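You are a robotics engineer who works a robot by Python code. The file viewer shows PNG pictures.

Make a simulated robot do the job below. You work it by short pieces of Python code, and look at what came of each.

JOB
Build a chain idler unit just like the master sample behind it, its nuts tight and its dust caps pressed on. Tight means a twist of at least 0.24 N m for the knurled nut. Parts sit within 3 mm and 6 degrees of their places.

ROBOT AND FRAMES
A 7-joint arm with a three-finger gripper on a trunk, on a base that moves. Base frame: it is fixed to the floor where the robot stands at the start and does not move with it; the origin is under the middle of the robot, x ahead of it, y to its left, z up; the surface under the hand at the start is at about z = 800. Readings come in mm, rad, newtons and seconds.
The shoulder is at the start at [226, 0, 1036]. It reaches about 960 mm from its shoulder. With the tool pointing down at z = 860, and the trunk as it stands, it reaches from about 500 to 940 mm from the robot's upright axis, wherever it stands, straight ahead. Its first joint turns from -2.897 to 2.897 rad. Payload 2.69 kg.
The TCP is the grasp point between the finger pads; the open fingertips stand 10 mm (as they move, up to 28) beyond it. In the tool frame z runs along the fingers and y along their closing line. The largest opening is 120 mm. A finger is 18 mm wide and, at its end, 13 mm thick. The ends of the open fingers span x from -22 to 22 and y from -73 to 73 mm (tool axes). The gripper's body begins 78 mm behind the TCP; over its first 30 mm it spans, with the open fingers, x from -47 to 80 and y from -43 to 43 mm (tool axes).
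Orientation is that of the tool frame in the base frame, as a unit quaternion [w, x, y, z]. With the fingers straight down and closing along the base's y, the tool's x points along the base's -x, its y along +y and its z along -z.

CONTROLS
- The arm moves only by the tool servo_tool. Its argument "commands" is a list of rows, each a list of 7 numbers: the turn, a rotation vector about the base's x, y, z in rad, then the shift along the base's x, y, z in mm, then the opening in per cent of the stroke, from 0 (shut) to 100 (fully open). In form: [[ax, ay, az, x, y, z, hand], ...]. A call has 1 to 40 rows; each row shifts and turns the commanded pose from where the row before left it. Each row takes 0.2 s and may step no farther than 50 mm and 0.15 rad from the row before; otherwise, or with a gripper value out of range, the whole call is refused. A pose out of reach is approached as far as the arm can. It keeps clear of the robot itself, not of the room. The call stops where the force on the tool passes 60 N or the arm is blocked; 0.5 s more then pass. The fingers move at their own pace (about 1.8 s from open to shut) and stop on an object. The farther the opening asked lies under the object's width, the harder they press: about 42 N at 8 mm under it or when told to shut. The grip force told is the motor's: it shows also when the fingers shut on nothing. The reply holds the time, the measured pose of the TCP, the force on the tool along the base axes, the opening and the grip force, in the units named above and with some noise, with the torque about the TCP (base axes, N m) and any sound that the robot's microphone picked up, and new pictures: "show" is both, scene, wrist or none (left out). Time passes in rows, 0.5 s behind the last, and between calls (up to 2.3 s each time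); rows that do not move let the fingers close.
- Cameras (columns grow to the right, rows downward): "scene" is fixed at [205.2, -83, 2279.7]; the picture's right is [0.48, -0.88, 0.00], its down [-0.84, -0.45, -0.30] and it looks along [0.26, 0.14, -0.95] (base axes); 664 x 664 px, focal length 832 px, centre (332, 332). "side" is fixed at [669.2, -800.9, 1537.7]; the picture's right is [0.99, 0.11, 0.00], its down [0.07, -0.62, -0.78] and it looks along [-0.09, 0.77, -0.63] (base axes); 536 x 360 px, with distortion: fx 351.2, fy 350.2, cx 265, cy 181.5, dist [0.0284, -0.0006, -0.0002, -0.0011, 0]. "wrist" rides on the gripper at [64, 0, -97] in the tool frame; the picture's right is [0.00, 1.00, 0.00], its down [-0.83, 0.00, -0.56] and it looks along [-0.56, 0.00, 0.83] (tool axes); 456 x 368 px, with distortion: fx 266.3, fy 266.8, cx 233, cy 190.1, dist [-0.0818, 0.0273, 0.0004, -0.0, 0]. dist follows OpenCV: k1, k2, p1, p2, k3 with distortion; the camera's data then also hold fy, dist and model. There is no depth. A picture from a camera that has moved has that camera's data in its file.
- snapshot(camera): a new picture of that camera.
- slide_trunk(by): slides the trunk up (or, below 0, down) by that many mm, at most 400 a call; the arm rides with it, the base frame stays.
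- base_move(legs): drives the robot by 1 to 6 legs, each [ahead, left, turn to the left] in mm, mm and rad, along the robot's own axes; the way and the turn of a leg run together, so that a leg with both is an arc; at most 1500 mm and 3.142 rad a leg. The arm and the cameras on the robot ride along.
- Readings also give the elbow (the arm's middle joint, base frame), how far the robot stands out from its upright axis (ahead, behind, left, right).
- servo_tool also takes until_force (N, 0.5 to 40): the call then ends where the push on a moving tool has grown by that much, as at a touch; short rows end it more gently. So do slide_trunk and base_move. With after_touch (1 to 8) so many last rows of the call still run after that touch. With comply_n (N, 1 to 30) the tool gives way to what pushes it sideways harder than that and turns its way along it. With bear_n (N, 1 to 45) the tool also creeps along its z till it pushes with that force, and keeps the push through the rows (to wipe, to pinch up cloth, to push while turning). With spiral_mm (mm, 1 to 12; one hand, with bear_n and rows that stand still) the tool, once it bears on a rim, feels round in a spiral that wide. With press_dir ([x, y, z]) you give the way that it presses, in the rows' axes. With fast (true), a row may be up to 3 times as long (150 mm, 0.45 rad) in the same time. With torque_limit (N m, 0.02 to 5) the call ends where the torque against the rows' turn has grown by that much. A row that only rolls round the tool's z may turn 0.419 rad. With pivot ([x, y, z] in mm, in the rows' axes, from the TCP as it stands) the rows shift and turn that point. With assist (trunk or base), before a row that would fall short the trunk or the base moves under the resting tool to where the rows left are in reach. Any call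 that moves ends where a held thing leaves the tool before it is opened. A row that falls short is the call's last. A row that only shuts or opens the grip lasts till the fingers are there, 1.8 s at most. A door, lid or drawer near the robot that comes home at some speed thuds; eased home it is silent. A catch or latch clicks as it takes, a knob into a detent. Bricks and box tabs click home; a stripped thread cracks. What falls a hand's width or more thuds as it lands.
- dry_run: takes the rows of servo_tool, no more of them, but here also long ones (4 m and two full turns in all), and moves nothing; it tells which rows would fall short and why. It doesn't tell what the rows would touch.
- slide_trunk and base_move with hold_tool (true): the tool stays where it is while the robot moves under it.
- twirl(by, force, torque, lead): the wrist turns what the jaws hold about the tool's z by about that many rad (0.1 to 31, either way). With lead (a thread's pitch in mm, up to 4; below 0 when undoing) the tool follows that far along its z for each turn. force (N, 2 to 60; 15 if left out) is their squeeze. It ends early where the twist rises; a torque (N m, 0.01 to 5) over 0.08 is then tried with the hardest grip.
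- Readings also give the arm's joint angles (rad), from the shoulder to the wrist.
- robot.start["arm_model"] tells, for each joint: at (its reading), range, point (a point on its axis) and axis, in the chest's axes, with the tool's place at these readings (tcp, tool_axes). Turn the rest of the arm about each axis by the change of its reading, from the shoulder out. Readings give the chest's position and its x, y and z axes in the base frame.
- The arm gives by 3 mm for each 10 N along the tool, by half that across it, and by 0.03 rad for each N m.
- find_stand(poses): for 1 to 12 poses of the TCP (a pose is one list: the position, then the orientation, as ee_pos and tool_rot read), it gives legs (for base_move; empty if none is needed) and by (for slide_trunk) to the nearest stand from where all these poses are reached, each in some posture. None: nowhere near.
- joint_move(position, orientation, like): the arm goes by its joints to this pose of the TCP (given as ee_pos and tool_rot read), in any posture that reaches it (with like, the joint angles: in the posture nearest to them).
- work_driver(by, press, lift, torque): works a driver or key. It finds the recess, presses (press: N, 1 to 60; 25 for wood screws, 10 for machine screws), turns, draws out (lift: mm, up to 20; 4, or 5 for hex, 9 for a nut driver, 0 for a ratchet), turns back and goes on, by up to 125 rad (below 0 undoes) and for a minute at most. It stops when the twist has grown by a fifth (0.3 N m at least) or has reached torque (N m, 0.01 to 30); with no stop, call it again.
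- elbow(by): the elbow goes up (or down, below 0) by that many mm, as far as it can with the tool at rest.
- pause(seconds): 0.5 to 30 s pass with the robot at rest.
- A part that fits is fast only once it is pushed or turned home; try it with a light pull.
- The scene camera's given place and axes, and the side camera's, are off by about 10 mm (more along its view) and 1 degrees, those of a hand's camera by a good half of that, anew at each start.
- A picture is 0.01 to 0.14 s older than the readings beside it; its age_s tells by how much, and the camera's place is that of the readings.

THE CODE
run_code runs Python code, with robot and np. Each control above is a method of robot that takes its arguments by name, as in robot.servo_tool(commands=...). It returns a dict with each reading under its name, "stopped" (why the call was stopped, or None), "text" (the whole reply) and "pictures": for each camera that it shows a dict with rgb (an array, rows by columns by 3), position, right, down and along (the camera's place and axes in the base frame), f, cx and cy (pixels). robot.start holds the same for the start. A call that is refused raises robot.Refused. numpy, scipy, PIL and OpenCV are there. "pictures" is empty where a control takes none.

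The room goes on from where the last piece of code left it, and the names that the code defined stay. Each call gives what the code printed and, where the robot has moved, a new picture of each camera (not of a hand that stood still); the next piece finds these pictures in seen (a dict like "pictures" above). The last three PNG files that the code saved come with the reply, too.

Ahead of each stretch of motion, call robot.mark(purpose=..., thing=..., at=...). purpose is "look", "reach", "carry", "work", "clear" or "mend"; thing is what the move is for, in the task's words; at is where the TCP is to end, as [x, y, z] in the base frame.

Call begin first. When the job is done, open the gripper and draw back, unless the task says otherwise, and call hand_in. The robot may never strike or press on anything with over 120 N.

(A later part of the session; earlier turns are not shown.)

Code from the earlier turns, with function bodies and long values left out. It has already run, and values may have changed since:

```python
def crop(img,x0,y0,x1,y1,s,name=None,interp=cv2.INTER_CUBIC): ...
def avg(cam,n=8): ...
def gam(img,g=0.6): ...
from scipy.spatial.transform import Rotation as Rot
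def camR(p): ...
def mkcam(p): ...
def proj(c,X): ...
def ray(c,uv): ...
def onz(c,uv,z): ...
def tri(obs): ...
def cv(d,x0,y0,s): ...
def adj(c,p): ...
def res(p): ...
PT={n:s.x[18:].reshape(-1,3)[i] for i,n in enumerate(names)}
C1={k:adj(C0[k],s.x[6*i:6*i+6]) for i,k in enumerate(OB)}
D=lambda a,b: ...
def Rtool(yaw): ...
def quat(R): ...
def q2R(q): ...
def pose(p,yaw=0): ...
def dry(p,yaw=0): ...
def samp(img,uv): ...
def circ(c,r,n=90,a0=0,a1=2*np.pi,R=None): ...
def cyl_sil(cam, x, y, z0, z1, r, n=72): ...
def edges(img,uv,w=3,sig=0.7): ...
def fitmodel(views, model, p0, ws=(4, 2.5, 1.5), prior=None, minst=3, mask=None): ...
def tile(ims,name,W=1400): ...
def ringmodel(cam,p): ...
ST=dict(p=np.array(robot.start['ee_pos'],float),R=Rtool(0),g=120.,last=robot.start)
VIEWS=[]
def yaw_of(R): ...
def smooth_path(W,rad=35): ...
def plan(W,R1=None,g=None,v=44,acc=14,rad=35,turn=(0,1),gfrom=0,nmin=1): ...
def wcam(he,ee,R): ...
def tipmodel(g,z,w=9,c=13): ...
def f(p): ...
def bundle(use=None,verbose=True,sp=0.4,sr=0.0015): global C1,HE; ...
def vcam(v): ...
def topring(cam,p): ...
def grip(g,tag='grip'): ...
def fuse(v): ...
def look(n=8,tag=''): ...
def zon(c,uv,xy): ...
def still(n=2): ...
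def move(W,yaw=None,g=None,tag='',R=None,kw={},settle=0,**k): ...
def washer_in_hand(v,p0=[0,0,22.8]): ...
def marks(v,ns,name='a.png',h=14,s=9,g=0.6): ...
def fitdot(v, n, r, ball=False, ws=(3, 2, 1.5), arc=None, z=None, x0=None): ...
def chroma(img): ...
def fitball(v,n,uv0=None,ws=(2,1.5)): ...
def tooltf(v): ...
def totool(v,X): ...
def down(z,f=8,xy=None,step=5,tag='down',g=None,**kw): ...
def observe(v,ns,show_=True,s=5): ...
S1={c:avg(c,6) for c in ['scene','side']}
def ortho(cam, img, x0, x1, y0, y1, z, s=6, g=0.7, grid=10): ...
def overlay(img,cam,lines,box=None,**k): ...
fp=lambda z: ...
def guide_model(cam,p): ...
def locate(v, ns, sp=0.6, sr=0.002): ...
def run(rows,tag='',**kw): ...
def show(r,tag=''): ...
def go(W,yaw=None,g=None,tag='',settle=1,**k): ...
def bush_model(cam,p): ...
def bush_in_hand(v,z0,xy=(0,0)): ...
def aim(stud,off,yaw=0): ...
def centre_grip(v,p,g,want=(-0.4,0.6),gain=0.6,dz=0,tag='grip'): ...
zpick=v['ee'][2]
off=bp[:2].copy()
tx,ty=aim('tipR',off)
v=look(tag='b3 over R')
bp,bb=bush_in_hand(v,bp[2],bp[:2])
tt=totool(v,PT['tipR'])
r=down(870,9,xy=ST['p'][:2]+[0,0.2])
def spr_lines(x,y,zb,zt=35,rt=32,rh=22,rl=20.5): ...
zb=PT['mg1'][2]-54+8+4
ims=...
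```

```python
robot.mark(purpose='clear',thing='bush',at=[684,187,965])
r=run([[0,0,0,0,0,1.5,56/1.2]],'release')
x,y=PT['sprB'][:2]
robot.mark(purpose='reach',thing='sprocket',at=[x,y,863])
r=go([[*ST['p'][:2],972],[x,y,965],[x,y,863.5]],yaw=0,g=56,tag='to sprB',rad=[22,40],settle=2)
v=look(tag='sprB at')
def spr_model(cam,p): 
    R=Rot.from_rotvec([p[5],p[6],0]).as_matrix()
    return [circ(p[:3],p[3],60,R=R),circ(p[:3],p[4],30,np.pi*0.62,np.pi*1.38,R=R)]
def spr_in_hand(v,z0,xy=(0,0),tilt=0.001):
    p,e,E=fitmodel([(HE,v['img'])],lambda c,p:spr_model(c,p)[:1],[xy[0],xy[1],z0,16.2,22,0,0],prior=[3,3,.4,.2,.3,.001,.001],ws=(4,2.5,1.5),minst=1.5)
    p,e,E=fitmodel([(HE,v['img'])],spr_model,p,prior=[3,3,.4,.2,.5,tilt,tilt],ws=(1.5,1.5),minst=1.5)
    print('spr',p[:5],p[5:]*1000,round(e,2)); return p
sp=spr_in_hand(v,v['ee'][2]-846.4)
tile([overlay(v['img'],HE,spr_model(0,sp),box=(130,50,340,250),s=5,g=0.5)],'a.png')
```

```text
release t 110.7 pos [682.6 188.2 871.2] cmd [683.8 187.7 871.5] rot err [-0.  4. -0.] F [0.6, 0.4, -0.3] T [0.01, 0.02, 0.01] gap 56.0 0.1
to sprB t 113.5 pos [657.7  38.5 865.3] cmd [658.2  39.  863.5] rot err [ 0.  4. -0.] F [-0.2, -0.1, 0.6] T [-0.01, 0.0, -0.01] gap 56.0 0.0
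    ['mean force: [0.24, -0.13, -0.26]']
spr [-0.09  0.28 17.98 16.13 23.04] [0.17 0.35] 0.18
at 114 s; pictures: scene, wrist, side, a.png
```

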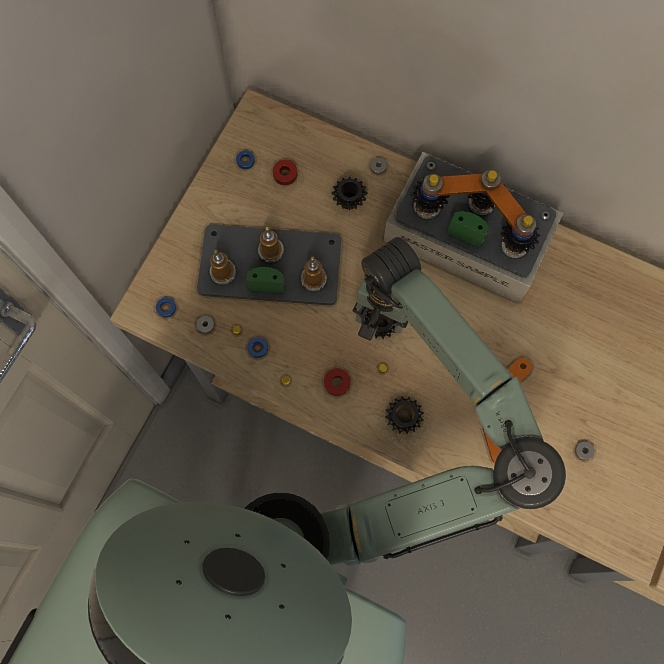

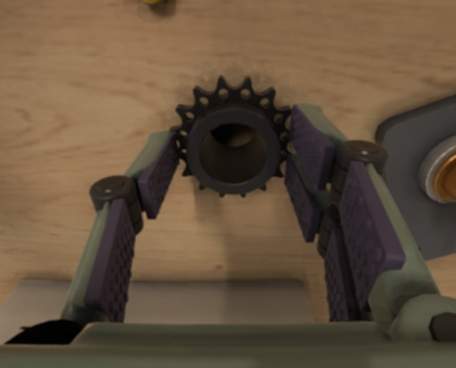

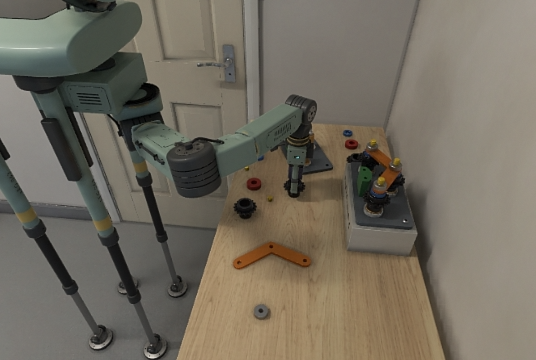

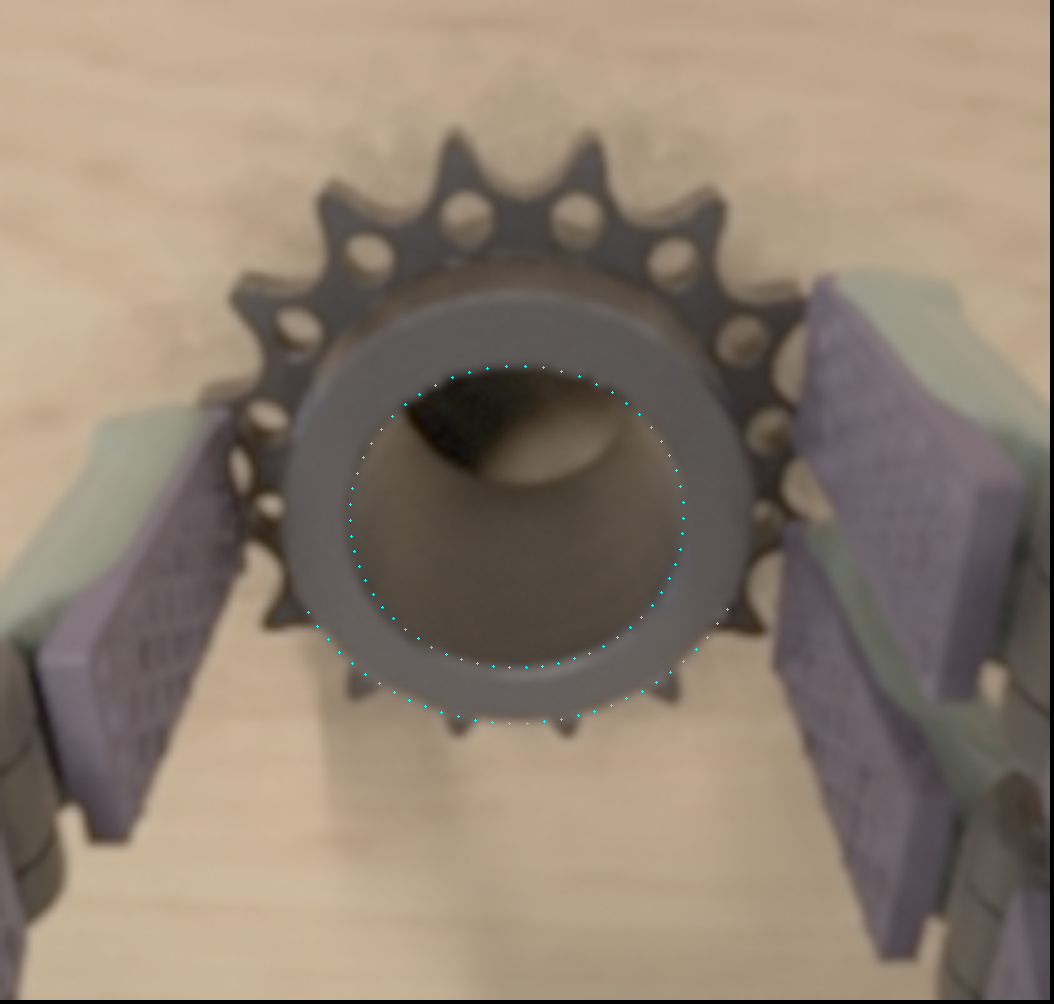

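```python
r=run([[0,0,0,0,0,-1,56/1.2],[0,0,0,0,0,0,36/1.2]],'grip spr')
v=look(tag='sprB gripped'); sp=spr_in_hand(v,v['ee'][2]-846.4); zpick=v['ee'][2]; Rp=v['R'].copy(); print(zpick)
assert 42<r['finger_gap']<47
off=sp[:2].copy(); tx,ty=aim('tipR',off)
robot.mark(purpose='carry',thing='sprocket',at=[tx,ty,888])
r=go([[*ST['p'][:2],1005],[tx,ty,1008],[tx,ty,985]],tag='spr to R',rad=[55,18],settle=1)
v=look(tag='s1 over R')
sp=spr_in_hand(v,sp[2],sp[:2],tilt=0.02)
ims=locate(v,['G1','G2','tipM','sprC']); tt=totool(v,PT['tipR']); print(tt,tooltf(v)[0])
tile([overlay(v['img'],HE,spr_model(0,sp)+[totool(v,np.array([PT[n] for n in PT]))],box=(0,0,456,368),s=3,g=0.6)],'a.png')
```

```text
grip spr t 114.6 pos [658.   37.5 863.7] cmd [658.2  39.  862.5] rot err [ 0.  4. -0.] F [-0.1, -0.8, 0.6] T [0.01, -0.04, 0.01] gap 45.2 36.1
spr [-0.62  0.02 17.3  16.19 23.12] [0.28 0.14] 0.2
863.7241849032604
spr to R t 117.0 pos [681.7 187.2 984.9] cmd [683.  187.5 985. ] rot err [ 0.  6. -0.] F [-0.1, -0.2, -3.1] T [0.0, -0.01, 0.02] gap 45.2 36.6
spr [-0.75 -0.09 17.17 16.47 23.44] [ 7.07 42.84] 0.17
G1 r 4.26 e 0.1 d [-0.29 -1.  ] | G2 r 4.25 e 0.09 d [-0.31 -0.99] | tipM r 2.86 e 0.1 d [-0.31 -1.13] | sprC r 15.66 e 0.1 d [-0.14 -1.24] | 
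dq [ 0.71 -0.06  0.43] [0.29 0.93 0.02] res [-0.   0.1 -0.   0.   0.1  0.   0.1 -0.1]
[-2.32 -0.69 71.4 ] [681.6  187.78 984.83]
at 117 s; pictures: scene, wrist, side, a.png
```

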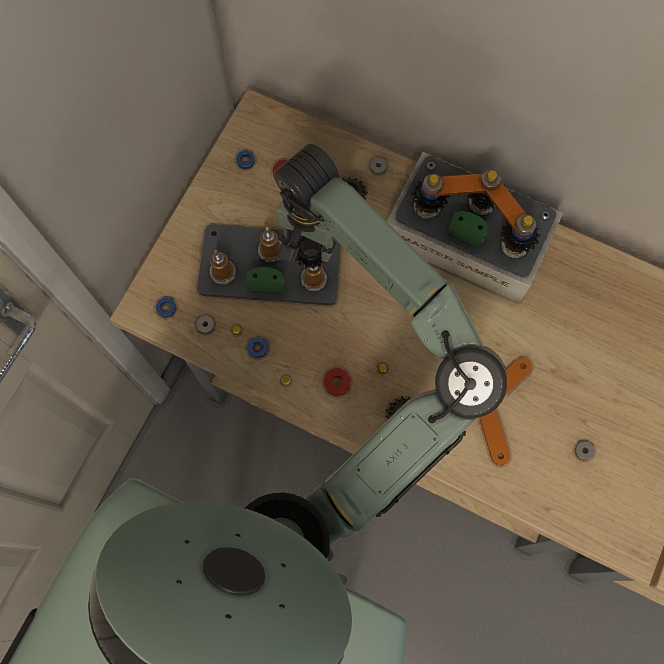

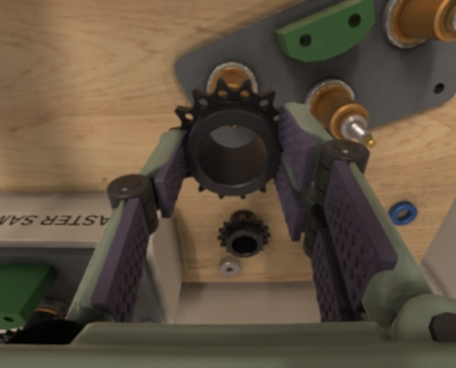

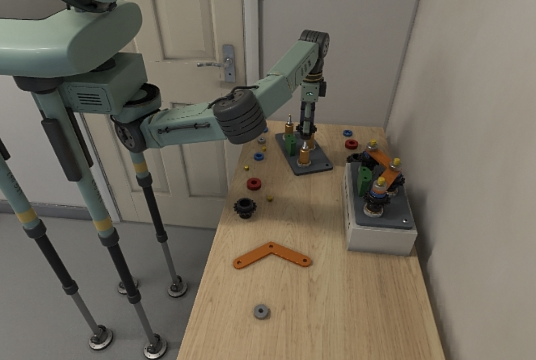

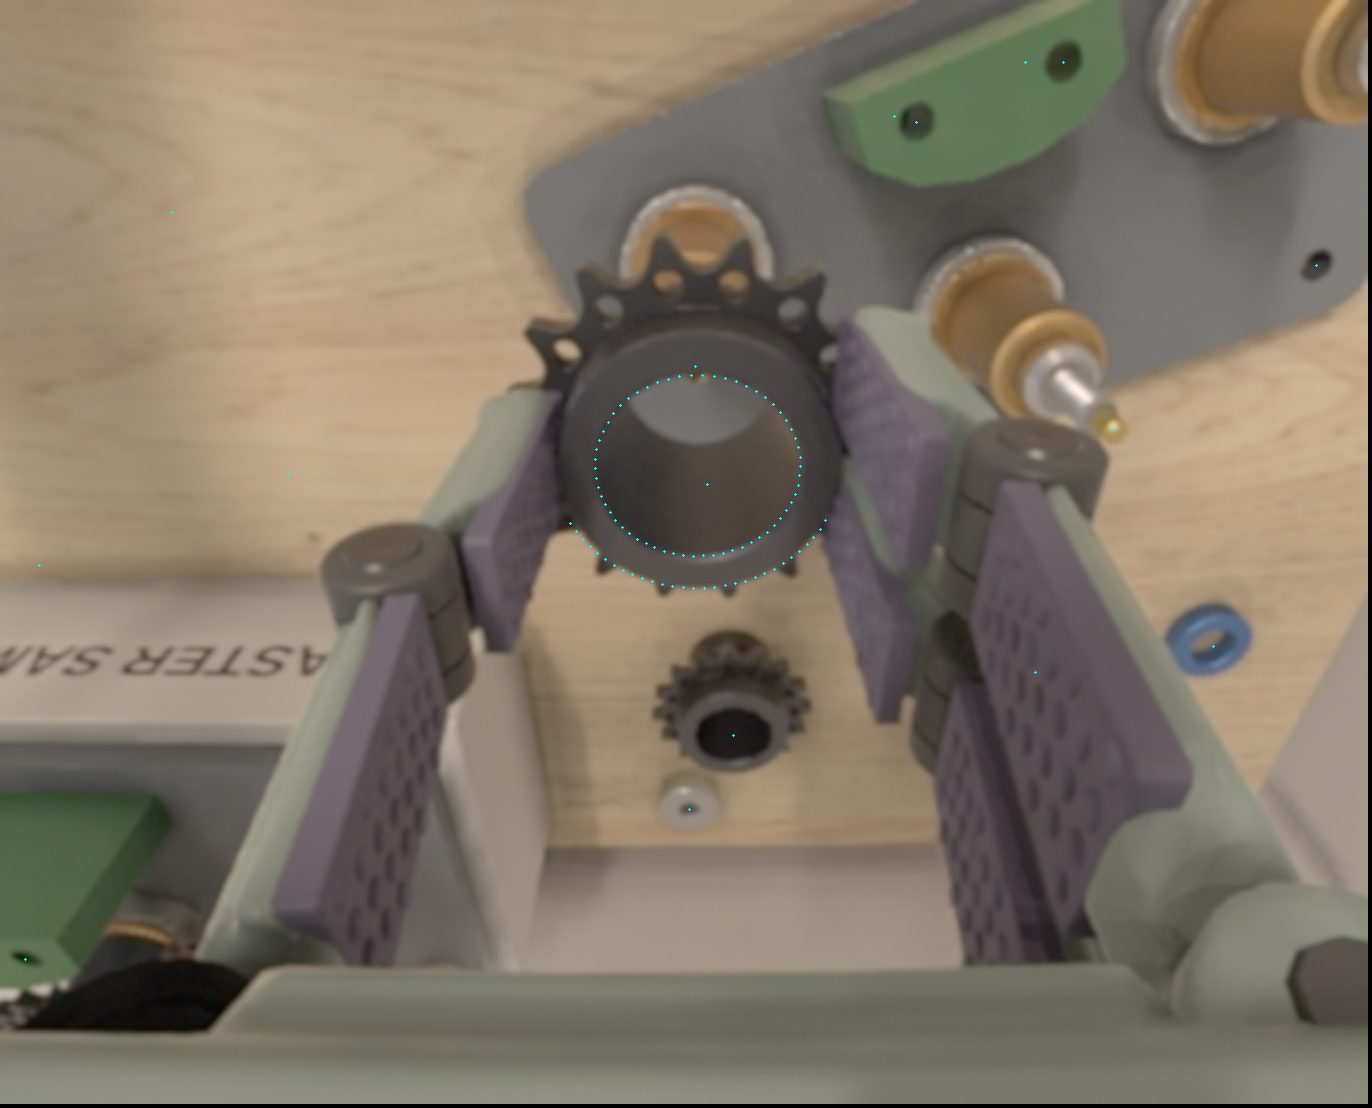

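```python
def spr_bottom(v,sp):
    m=lambda cam,p:[circ([p[0],p[1],sp[2]+46],16.1,24,np.pi*0.75,np.pi*1.25)]
    p,e,E=fitmodel([(HE,v['img'])],m,sp[:2],prior=[4,4],ws=(4,2,1.5),minst=1.5); print('bore bottom',p,round(e,2)); return p,m(0,p)
b0,L0=spr_bottom(VIEWS[-2],sp); b1,L1=spr_bottom(v,sp)
tile([overlay(u['img'],HE,L_,box=(170,70,300,205),s=5,g=0.5) for u,L_ in ((VIEWS[-2],L0),(v,L1))],'a.png')
```

```text
bore bottom [-0.81 -0.06] 0.01
bore bottom [-0.83 -0.05] 0.01
at 117 s; pictures: a.png
```

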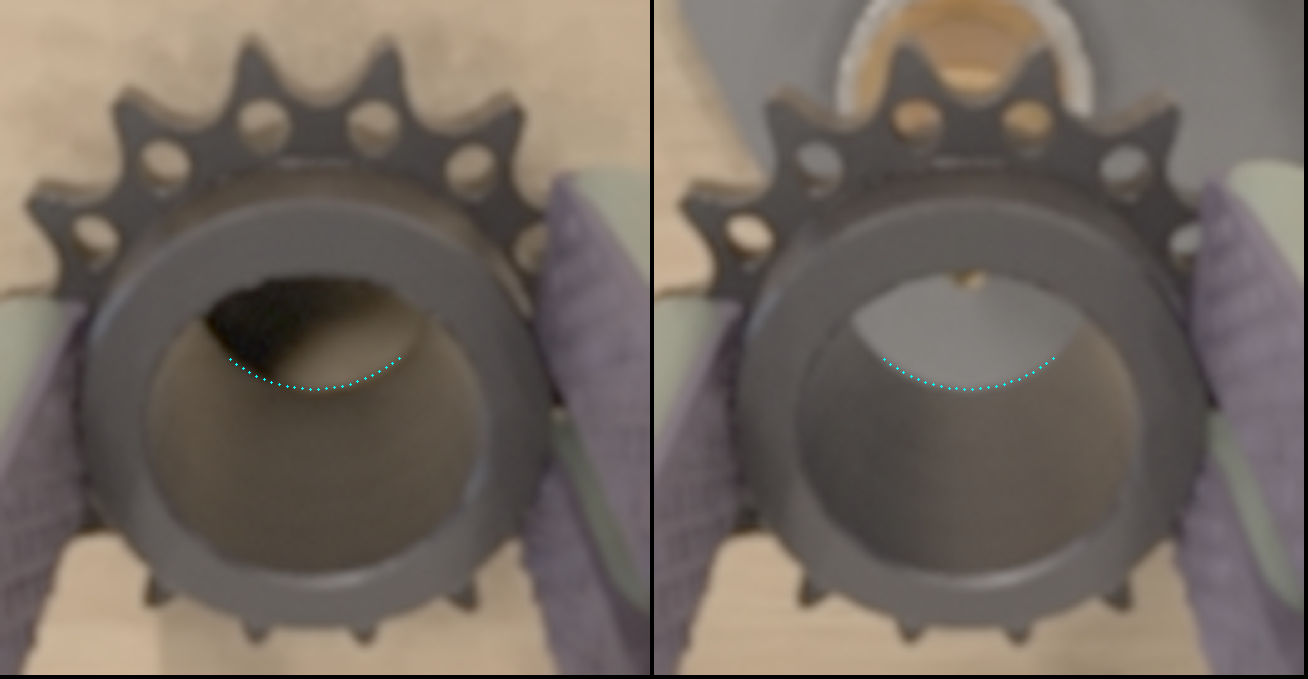

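```python
r=down(886,9,xy=ST['p'][:2]+[0.6,0])
```

```text
down t 121.8 pos [682.9 186.8 889.7] cmd [683.6 187.5 889.7] rot err [2. 2. 2.] F [-0.4, -0.1, 0.7] T [0.0, -0.09, 0.0] gap 45.2 37.0
    ["stopped in row 20: the force on the tool changed by as much as was asked; the commanded pose now lies on the row's line, as far along as the tool got"]
at 122 s; pictures: scene, wrist, side
```

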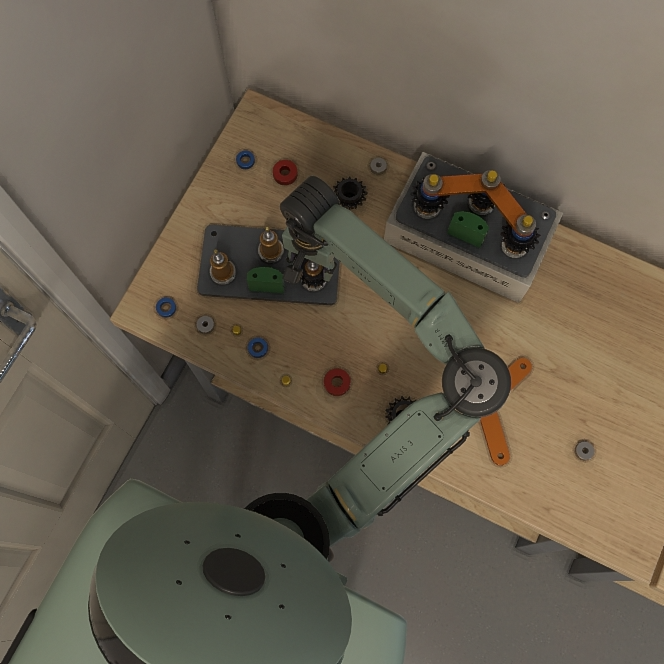

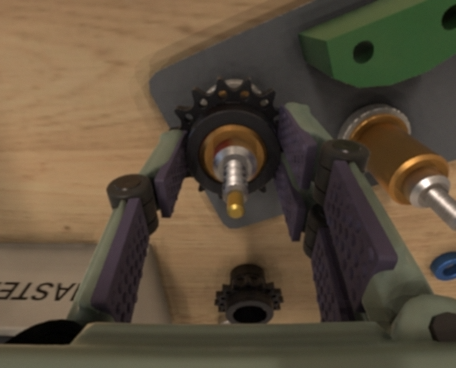

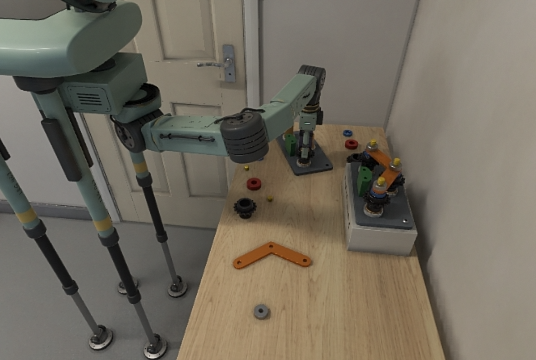

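```python
robot.mark(purpose='clear',thing='sprocket',at=[684,187,960])
r=grip(57,'release')
x,y=PT['sprC'][:2]
robot.mark(purpose='reach',thing='sprocket',at=[x,y,863])
r=go([[*ST['p'][:2],965],[x,y,950],[x,y,863]],yaw=0,g=57,tag='to sprC',rad=[22,40],settle=2)
v=look(tag='sprC at')
sp=spr_in_hand(v,v['ee'][2]-846.4)
tile([overlay(v['img'],HE,spr_model(0,sp)+[totool(v,np.array([PT[n] for n in PT]))],box=(0,0,456,368),s=2,g=0.6)],'a.png')
```

```text
release t 122.3 pos [683.  186.7 889.6] cmd [683.6 187.5 889.7] rot err [0. 2. 2.] F [-0.9, 0.2, 0.1] T [-0.05, 0.02, 0.04] gap 56.9 0.1
    ['mean force: [-0.21, -0.1, 0.35]']
to sprC t 125.0 pos [861.8 200.3 865. ] cmd [862.6 201.2 863. ] rot err [0. 2. 2.] F [-0.7, 1.1, 0.3] T [-0.02, 0.02, -0.01] gap 56.9 0.0
    ['mean force: [-0.3, -0.18, -0.16]']
spr [-0.07  0.49 18.57 16.28 23.06] [0.28 0.94] 0.28
at 125 s; pictures: scene, wrist, side, a.png
```

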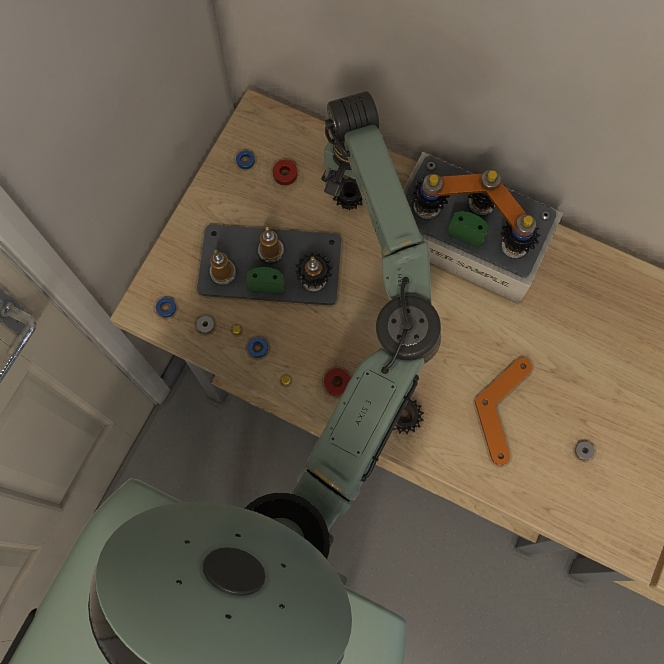

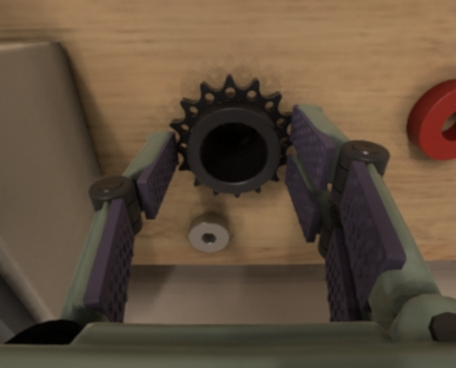

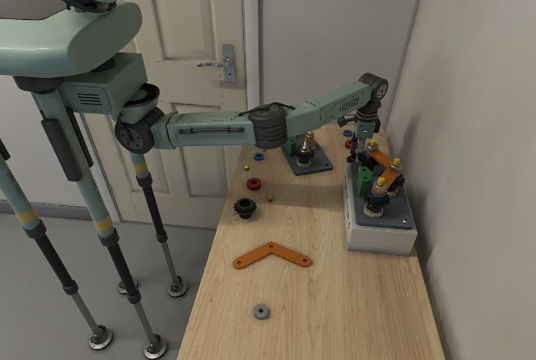

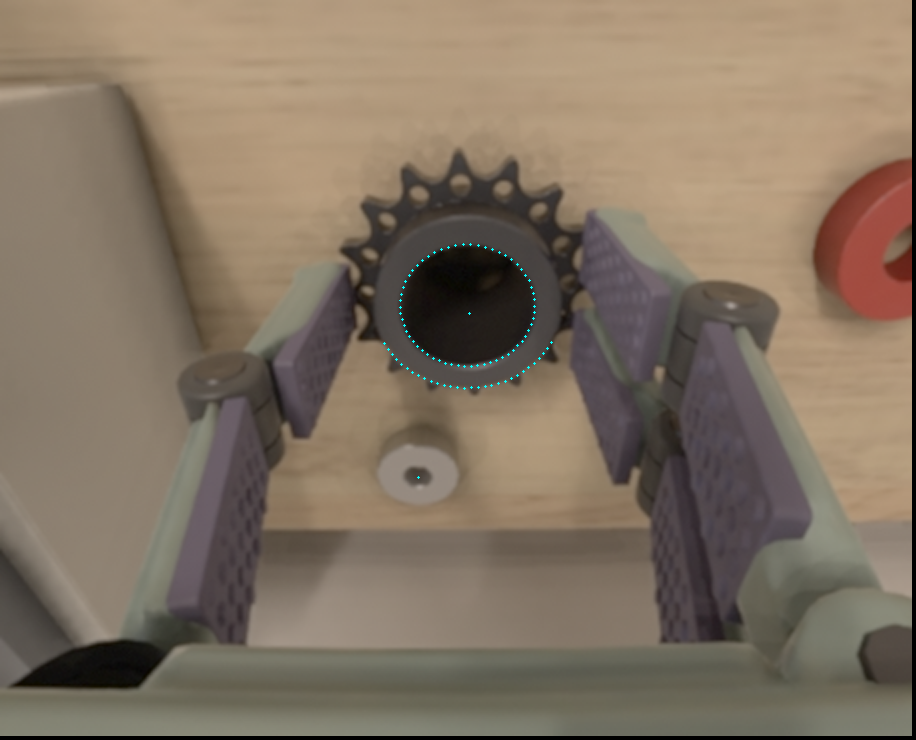

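```python
ims=observe(v,['nutA'])
r=run([[0,0,0,0,0,-1.2,57/1.2],[0,0,0,0,0,0,36/1.2]],'grip spr')
v=look(tag='sprC gripped'); sp=spr_in_hand(v,v['ee'][2]-846.4); zpick=v['ee'][2]; print(zpick)
assert 42<r['finger_gap']<47
BIAS=np.array([0.6,0.4])
off=sp[:2].copy(); tx,ty=aim('tipM',off)
robot.mark(purpose='carry',thing='sprocket',at=[tx,ty,889])
r=go([[*ST['p'][:2],925],[800,232,1008],[tx,ty,1008],[tx,ty,985]],tag='spr to M',rad=[30,40,18],settle=1)
v=look(tag='s2 over M')
sp=spr_in_hand(v,sp[2],sp[:2]); b1,L1=spr_bottom(v,sp)
ims=locate(v,['G2','tipR','ph1']); tt=totool(v,PT['tipM']); print(tt,tooltf(v)[0])
tile([overlay(v['img'],HE,spr_model(0,sp)+L1+[totool(v,np.array([PT[n] for n in PT]))],box=(0,0,456,368),s=2,g=0.6)]+ims,'a.png')
```

```text
nutA r 5.41 e 0.1 d [-0.49 -0.09] | 
grip spr t 126.3 pos [863.2 200.8 864.5] cmd [862.6 201.2 861.8] rot err [0. 2. 2.] F [-0.5, 0.4, 0.6] T [0.01, 0.01, 0.0] gap 45.0 37.4
spr [-0.13  0.32 17.92 16.16 23.06] [0.13 0.54] 0.19
864.3369959260081
spr to M t 128.7 pos [697.7 283.7 985.5] cmd [699.1 284.8 985. ] rot err [0. 2. 2.] F [-0.1, -0.1, -2.4] T [0.06, -0.01, 0.01] gap 45.0 38.6
spr [-0.15  0.36 17.94 16.11 23.03] [0.15 0.01] 0.13
bore bottom [-0.44  0.38] 0.0
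G2 r 4.32 e 0.1 d [-0.14 -0.35] | tipR r 3.1 e 0.07 d [ 0.13 -0.26] | ph1 r 5.25 e 0.01 d [-0.18 -0.12] | 
dq [ 0.28 -0.48 -0.73] [ 0.03  0.15 -0.15] res [ 0.1  0.1 -0.1 -0.1 -0.  -0. ]
[-0.58  0.22 71.71] [698.29 284.46 985.09]
at 129 s; pictures: scene, wrist, side, a.png
```

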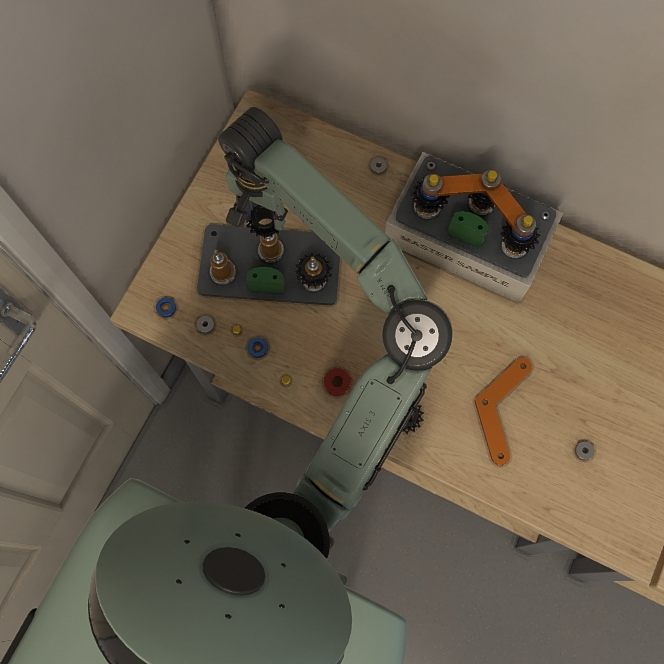

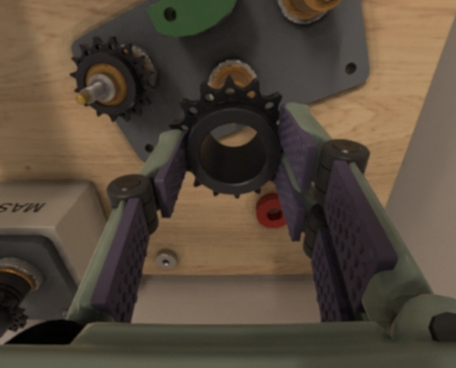

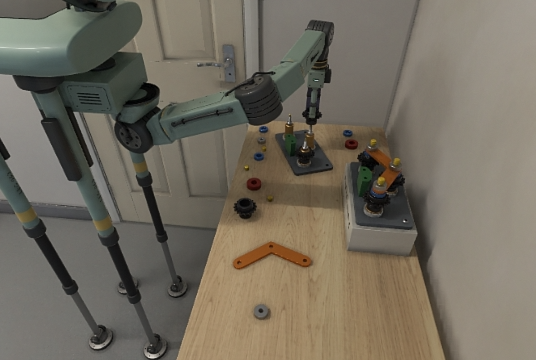

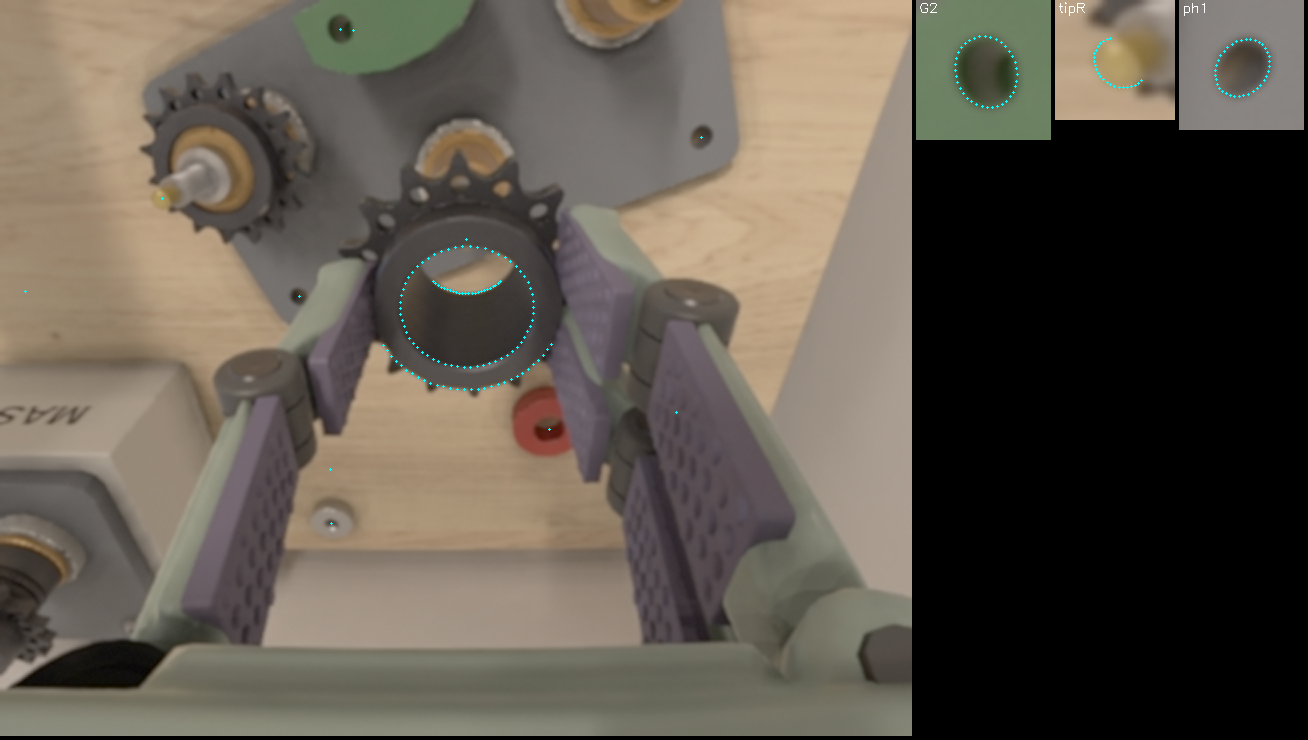

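```python
r=down(886.5,9)
assert abs(r['ee_pos'][2]-(zpick+25.7))<2.2
robot.mark(purpose='clear',thing='sprocket',at=[698,285,965])
r=grip(57,'release')
x,y=PT['sprA'][:2]
robot.mark(purpose='reach',thing='sprocket',at=[x,y,863])
r=go([[*ST['p'][:2],972],[600,90,968],[x,y,940],[x,y,862.5]],yaw=0,g=57,tag='to sprA',rad=[22,40,40],settle=2)
v=look(tag='sprA at')
sp=spr_in_hand(v,v['ee'][2]-846.4)
tile([overlay(v['img'],HE,spr_model(0,sp)+[totool(v,np.array([PT[n] for n in PT]))],box=(0,0,456,368),s=2,g=0.6)],'a.png')
```

```text
down t 133.0 pos [698.5 284.6 889.8] cmd [699.1 284.8 886.5] rot err [2. 2. 2.] F [-0.6, 1.1, 3.9] T [-0.1, 0.01, 0.01] gap 45.0 37.7
release t 134.0 pos [698.7 284.6 889.8] cmd [699.1 284.8 886.5] rot err [2. 2. 2.] F [-0.3, -1.1, -0.6] T [0.0, 0.0, 0.02] gap 56.8 0.3
    ['mean force: [-0.14, 0.04, -0.78]']
to sprA t 137.7 pos [517.6 -74.2 863.6] cmd [520.1 -71.9 862.5] rot err [2. 2. 2.] F [-0.3, -0.4, -0.1] T [0.01, 0.0, 0.03] gap 56.8 0.0
    ['mean force: [-0.29, -0.33, -0.45]']
spr [-2.3   1.45 16.71 16.46 22.85] [0.27 0.35] 0.25
at 138 s; pictures: scene, wrist, side, a.png
```

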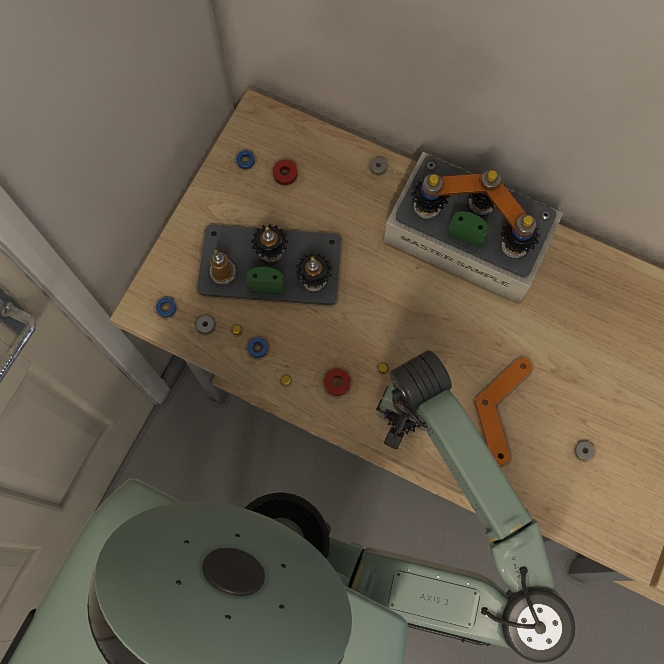

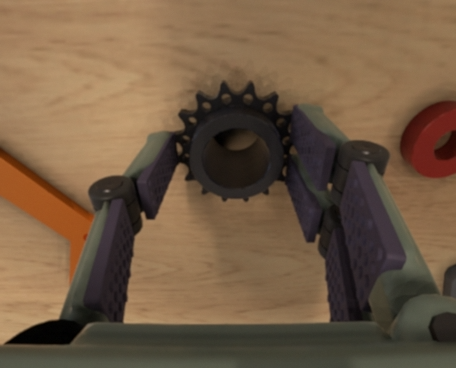

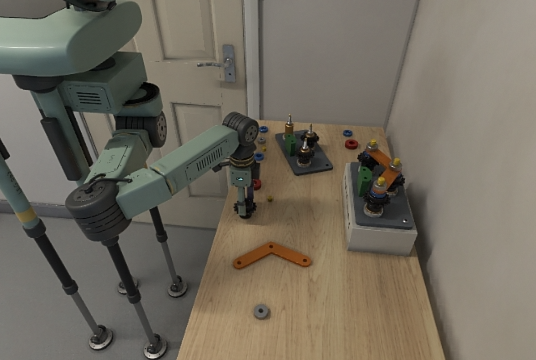

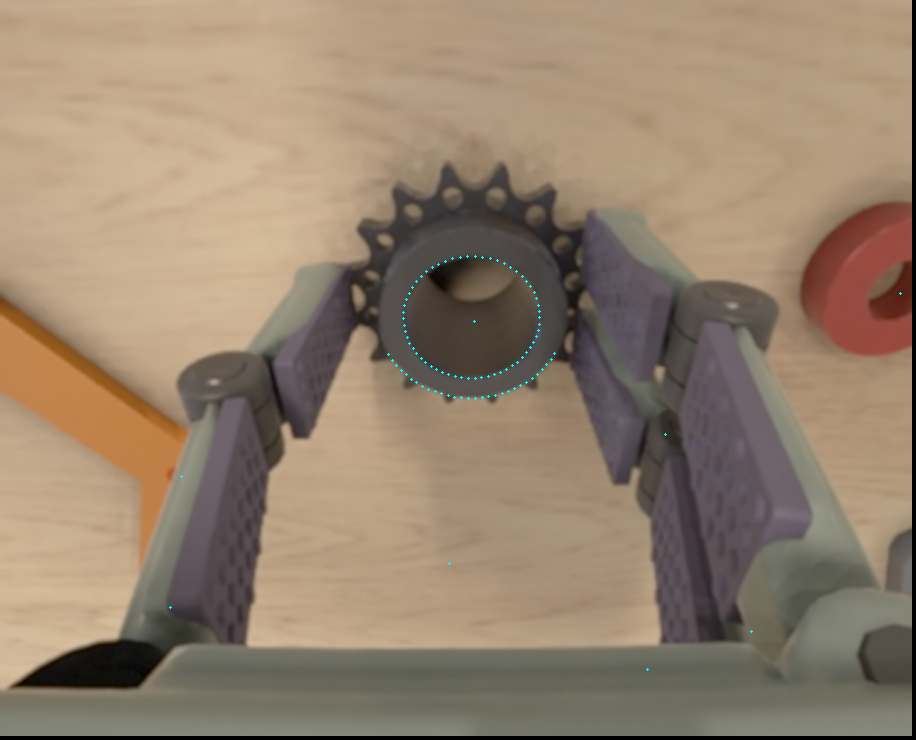

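```python
r=centre_grip(v,sp,36,want=(-0.4,0.4),gain=0.6)
v=look(tag='sprA gripped'); sp=spr_in_hand(v,v['ee'][2]-846.4); zpick=v['ee'][2]; print(zpick)
assert 42<r['finger_gap']<47
off=sp[:2].copy(); tx,ty=aim('tipL',off)
robot.mark(purpose='carry',thing='sprocket',at=[tx,ty,889])
r=go([[*ST['p'][:2],925],[565,120,1005],[tx,ty,1008],[tx,ty,985]],tag='spr to L',rad=[30,40,18],settle=1)
v=look(tag='s3 over L')
sp=spr_in_hand(v,sp[2],sp[:2]); b1,L1=spr_bottom(v,sp)
ims=locate(v,['G1','G2','tipR','red1']); tt=totool(v,PT['tipL']); print(tt,tooltf(v)[0])
tile([overlay(v['img'],HE,spr_model(0,sp)+L1+[totool(v,np.array([PT[n] for n in PT]))],box=(0,0,456,368),s=2,g=0.6)]+ims,'a.png')
```

```text
grip t 138.8 pos [520.1 -72.2 863.5] cmd [521.2 -71.3 862.5] rot err [2. 2. 2.] F [-0.7, 0.3, -0.7] T [-0.05, 0.02, 0.04] gap 45.3 37.6
spr [-0.61  0.03 16.52 16.47 22.5 ] [0.24 0.24] 0.18
863.0368551894344
spr to L t 142.5 pos [618.8 344.4 984. ] cmd [620.7 345.5 985. ] rot err [2. 2. 2.] F [0.0, -0.7, -3.0] T [-0.02, -0.01, -0.01] gap 45.3 38.0
spr [-0.2  -0.14 16.55 16.06 22.87] [0.24 0.37] 0.21
bore bottom [-0.26  0.04] 0.03
G1 r 4.04 e 0.02 d [-1.15  0.38] | G2 r 4.03 e 0.09 d [-1.18  0.53] | tipR r 3.23 e 0.06 d [-1.69  0.64] | red1 r 9.75 e 0.1 d [-1.47  0.3 ] | 
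dq [-1.03 -0.43  0.77] [ 0.95 -0.15  0.3 ] res [ 0.  -0.  -0.1 -0.   0.1  0.2 -0.1 -0. ]
[-0.73  0.36 70.95] [620.1  344.76 984.38]
at 142 s; pictures: scene, wrist, side, a.png
```

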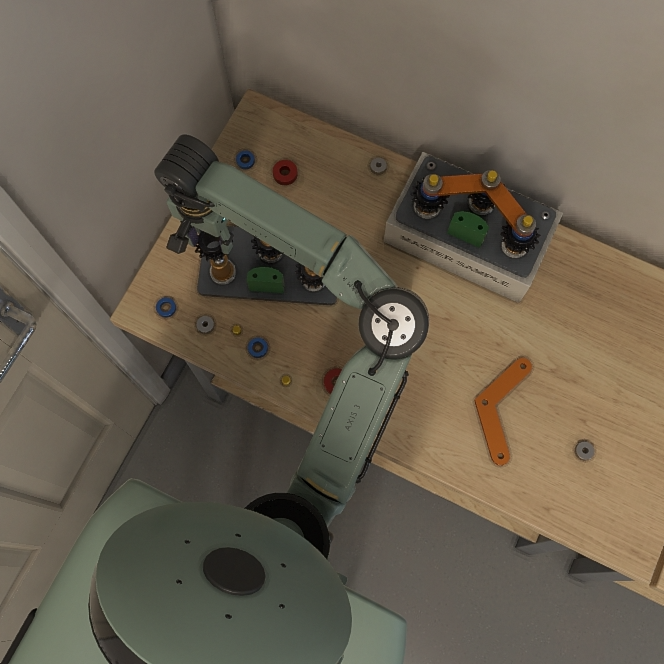

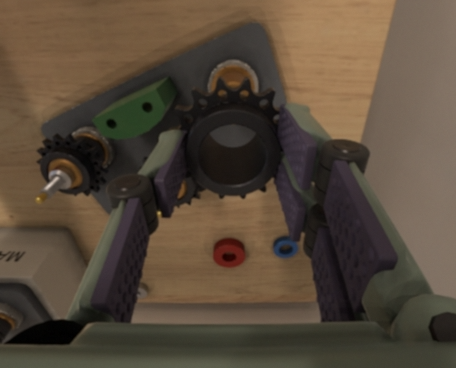

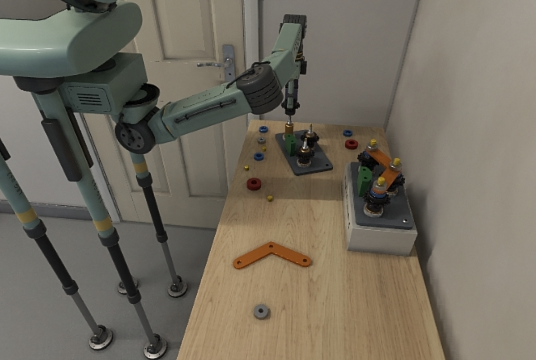

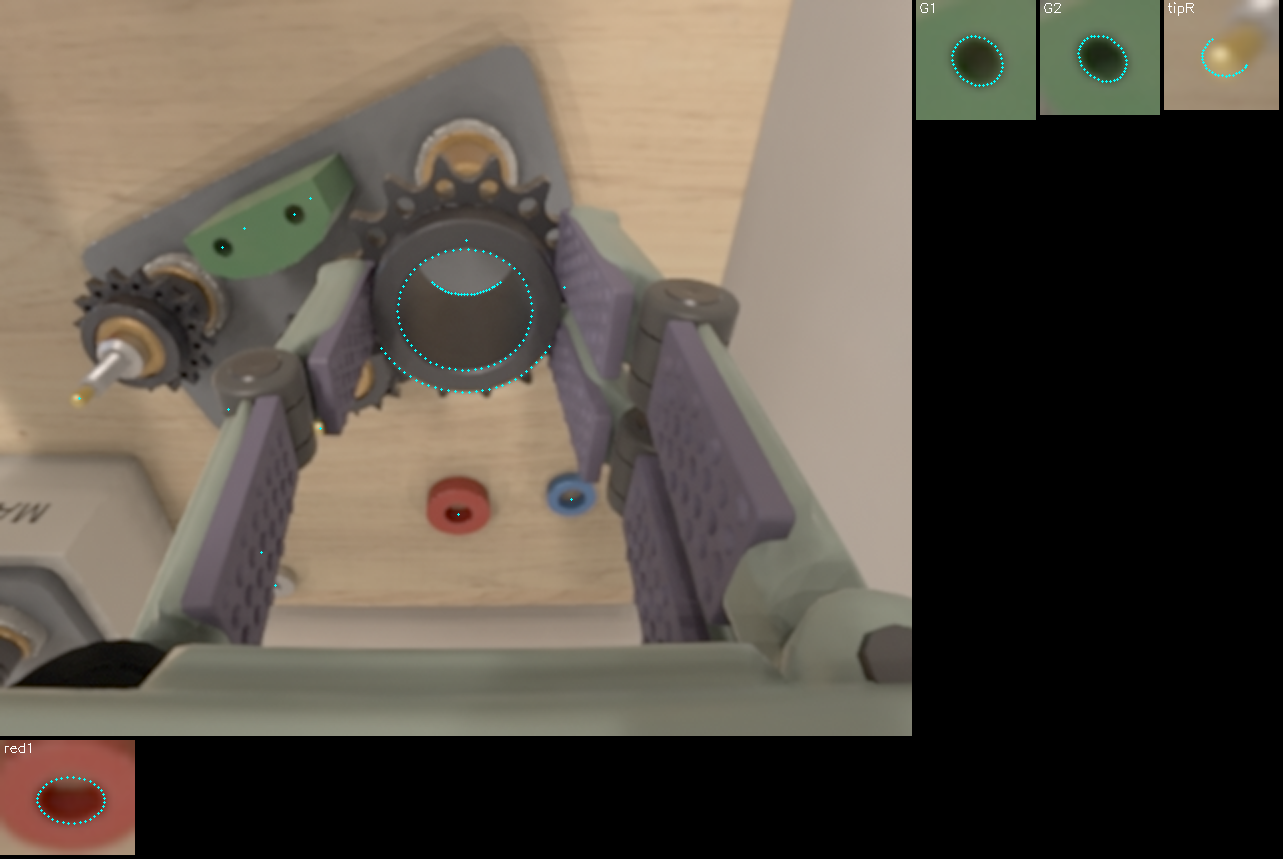

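```python
r=down(885.5,8,xy=ST['p'][:2]+[0.2,0.2])
assert abs(r['ee_pos'][2]-(zpick+25.7))<2.2
robot.mark(purpose='clear',thing='sprocket',at=[620,345,960])
r=grip(55,'release')
x,y=PT['blue2'][:2]; print(PT['blue2'])
robot.mark(purpose='reach',thing='blue spacer',at=[x,y,830])
r=go([[*ST['p'][:2],968],[x,y,955],[x,y,836]],yaw=0,g=50,tag='to blue2',rad=[20,45],settle=1,gfrom=0.3)
v=look(tag='blue2 at')
def ring_model(cam,p):
    x,y,z,ro,ri,H=p
    return [circ([x,y,z],ri,48),circ([x,y,z],ro,30,np.pi*.6,np.pi*1.4),circ([x,y,z+H],ro,24,-np.pi*.3,np.pi*.3),circ([x,y,z+H],ri,16,np.pi*.7,np.pi*1.3)]
z0=v['ee'][2]-PT['blue2'][2]
rp,e,E=fitmodel([(HE,v['img'])],lambda c,p:ring_model(c,p)[:2],[*totool(v,PT['blue2'])[:2],z0,18.2,10.2,9],prior=[3,3,1,1,.1,1],ws=(5,2.5,1.5)); 
rp,e,E=fitmodel([(HE,v['img'])],ring_model,rp,prior=[3,3,1,1,.1,2],ws=(2.5,1.5)); print(rp,e,z0)
tile([overlay(v['img'],HE,ring_model(0,rp),box=(150,70,320,220),s=6,g=0.7)],'a.png')
```

```text
down t 147.4 pos [621.  345.7 890.1] cmd [620.9 345.7 890.1] rot err [2. 0. 2.] F [-0.1, 0.4, 0.3] T [0.03, -0.02, 0.01] gap 45.3 37.3
    ["stopped in row 20: the force on the tool changed by as much as was asked; the commanded pose now lies on the row's line, as far along as the tool got"]
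release t 147.9 pos [620.  344.7 887.5] cmd [620.9 345.7 890.1] rot err [2. 0. 2.] F [-0.1, 0.5, 0.0] T [0.03, -0.01, 0.02] gap 54.6 0.3
    ['mean force: [-0.04, 0.21, 0.11]']
[515.14 408.92 809.22]
to blue2 t 150.3 pos [514.  407.2 830.2] cmd [515.1 408.9 836. ] rot err [2. 2. 4.] F [0.7, -0.3, -0.1] T [0.0, 0.03, 0.03] gap 49.7 0.1
[-0.65  1.99 22.39 17.96 10.19  9.04] 0.0989319403197671 22.220489089614375
at 150 s; pictures: scene, wrist, side, a.png
```

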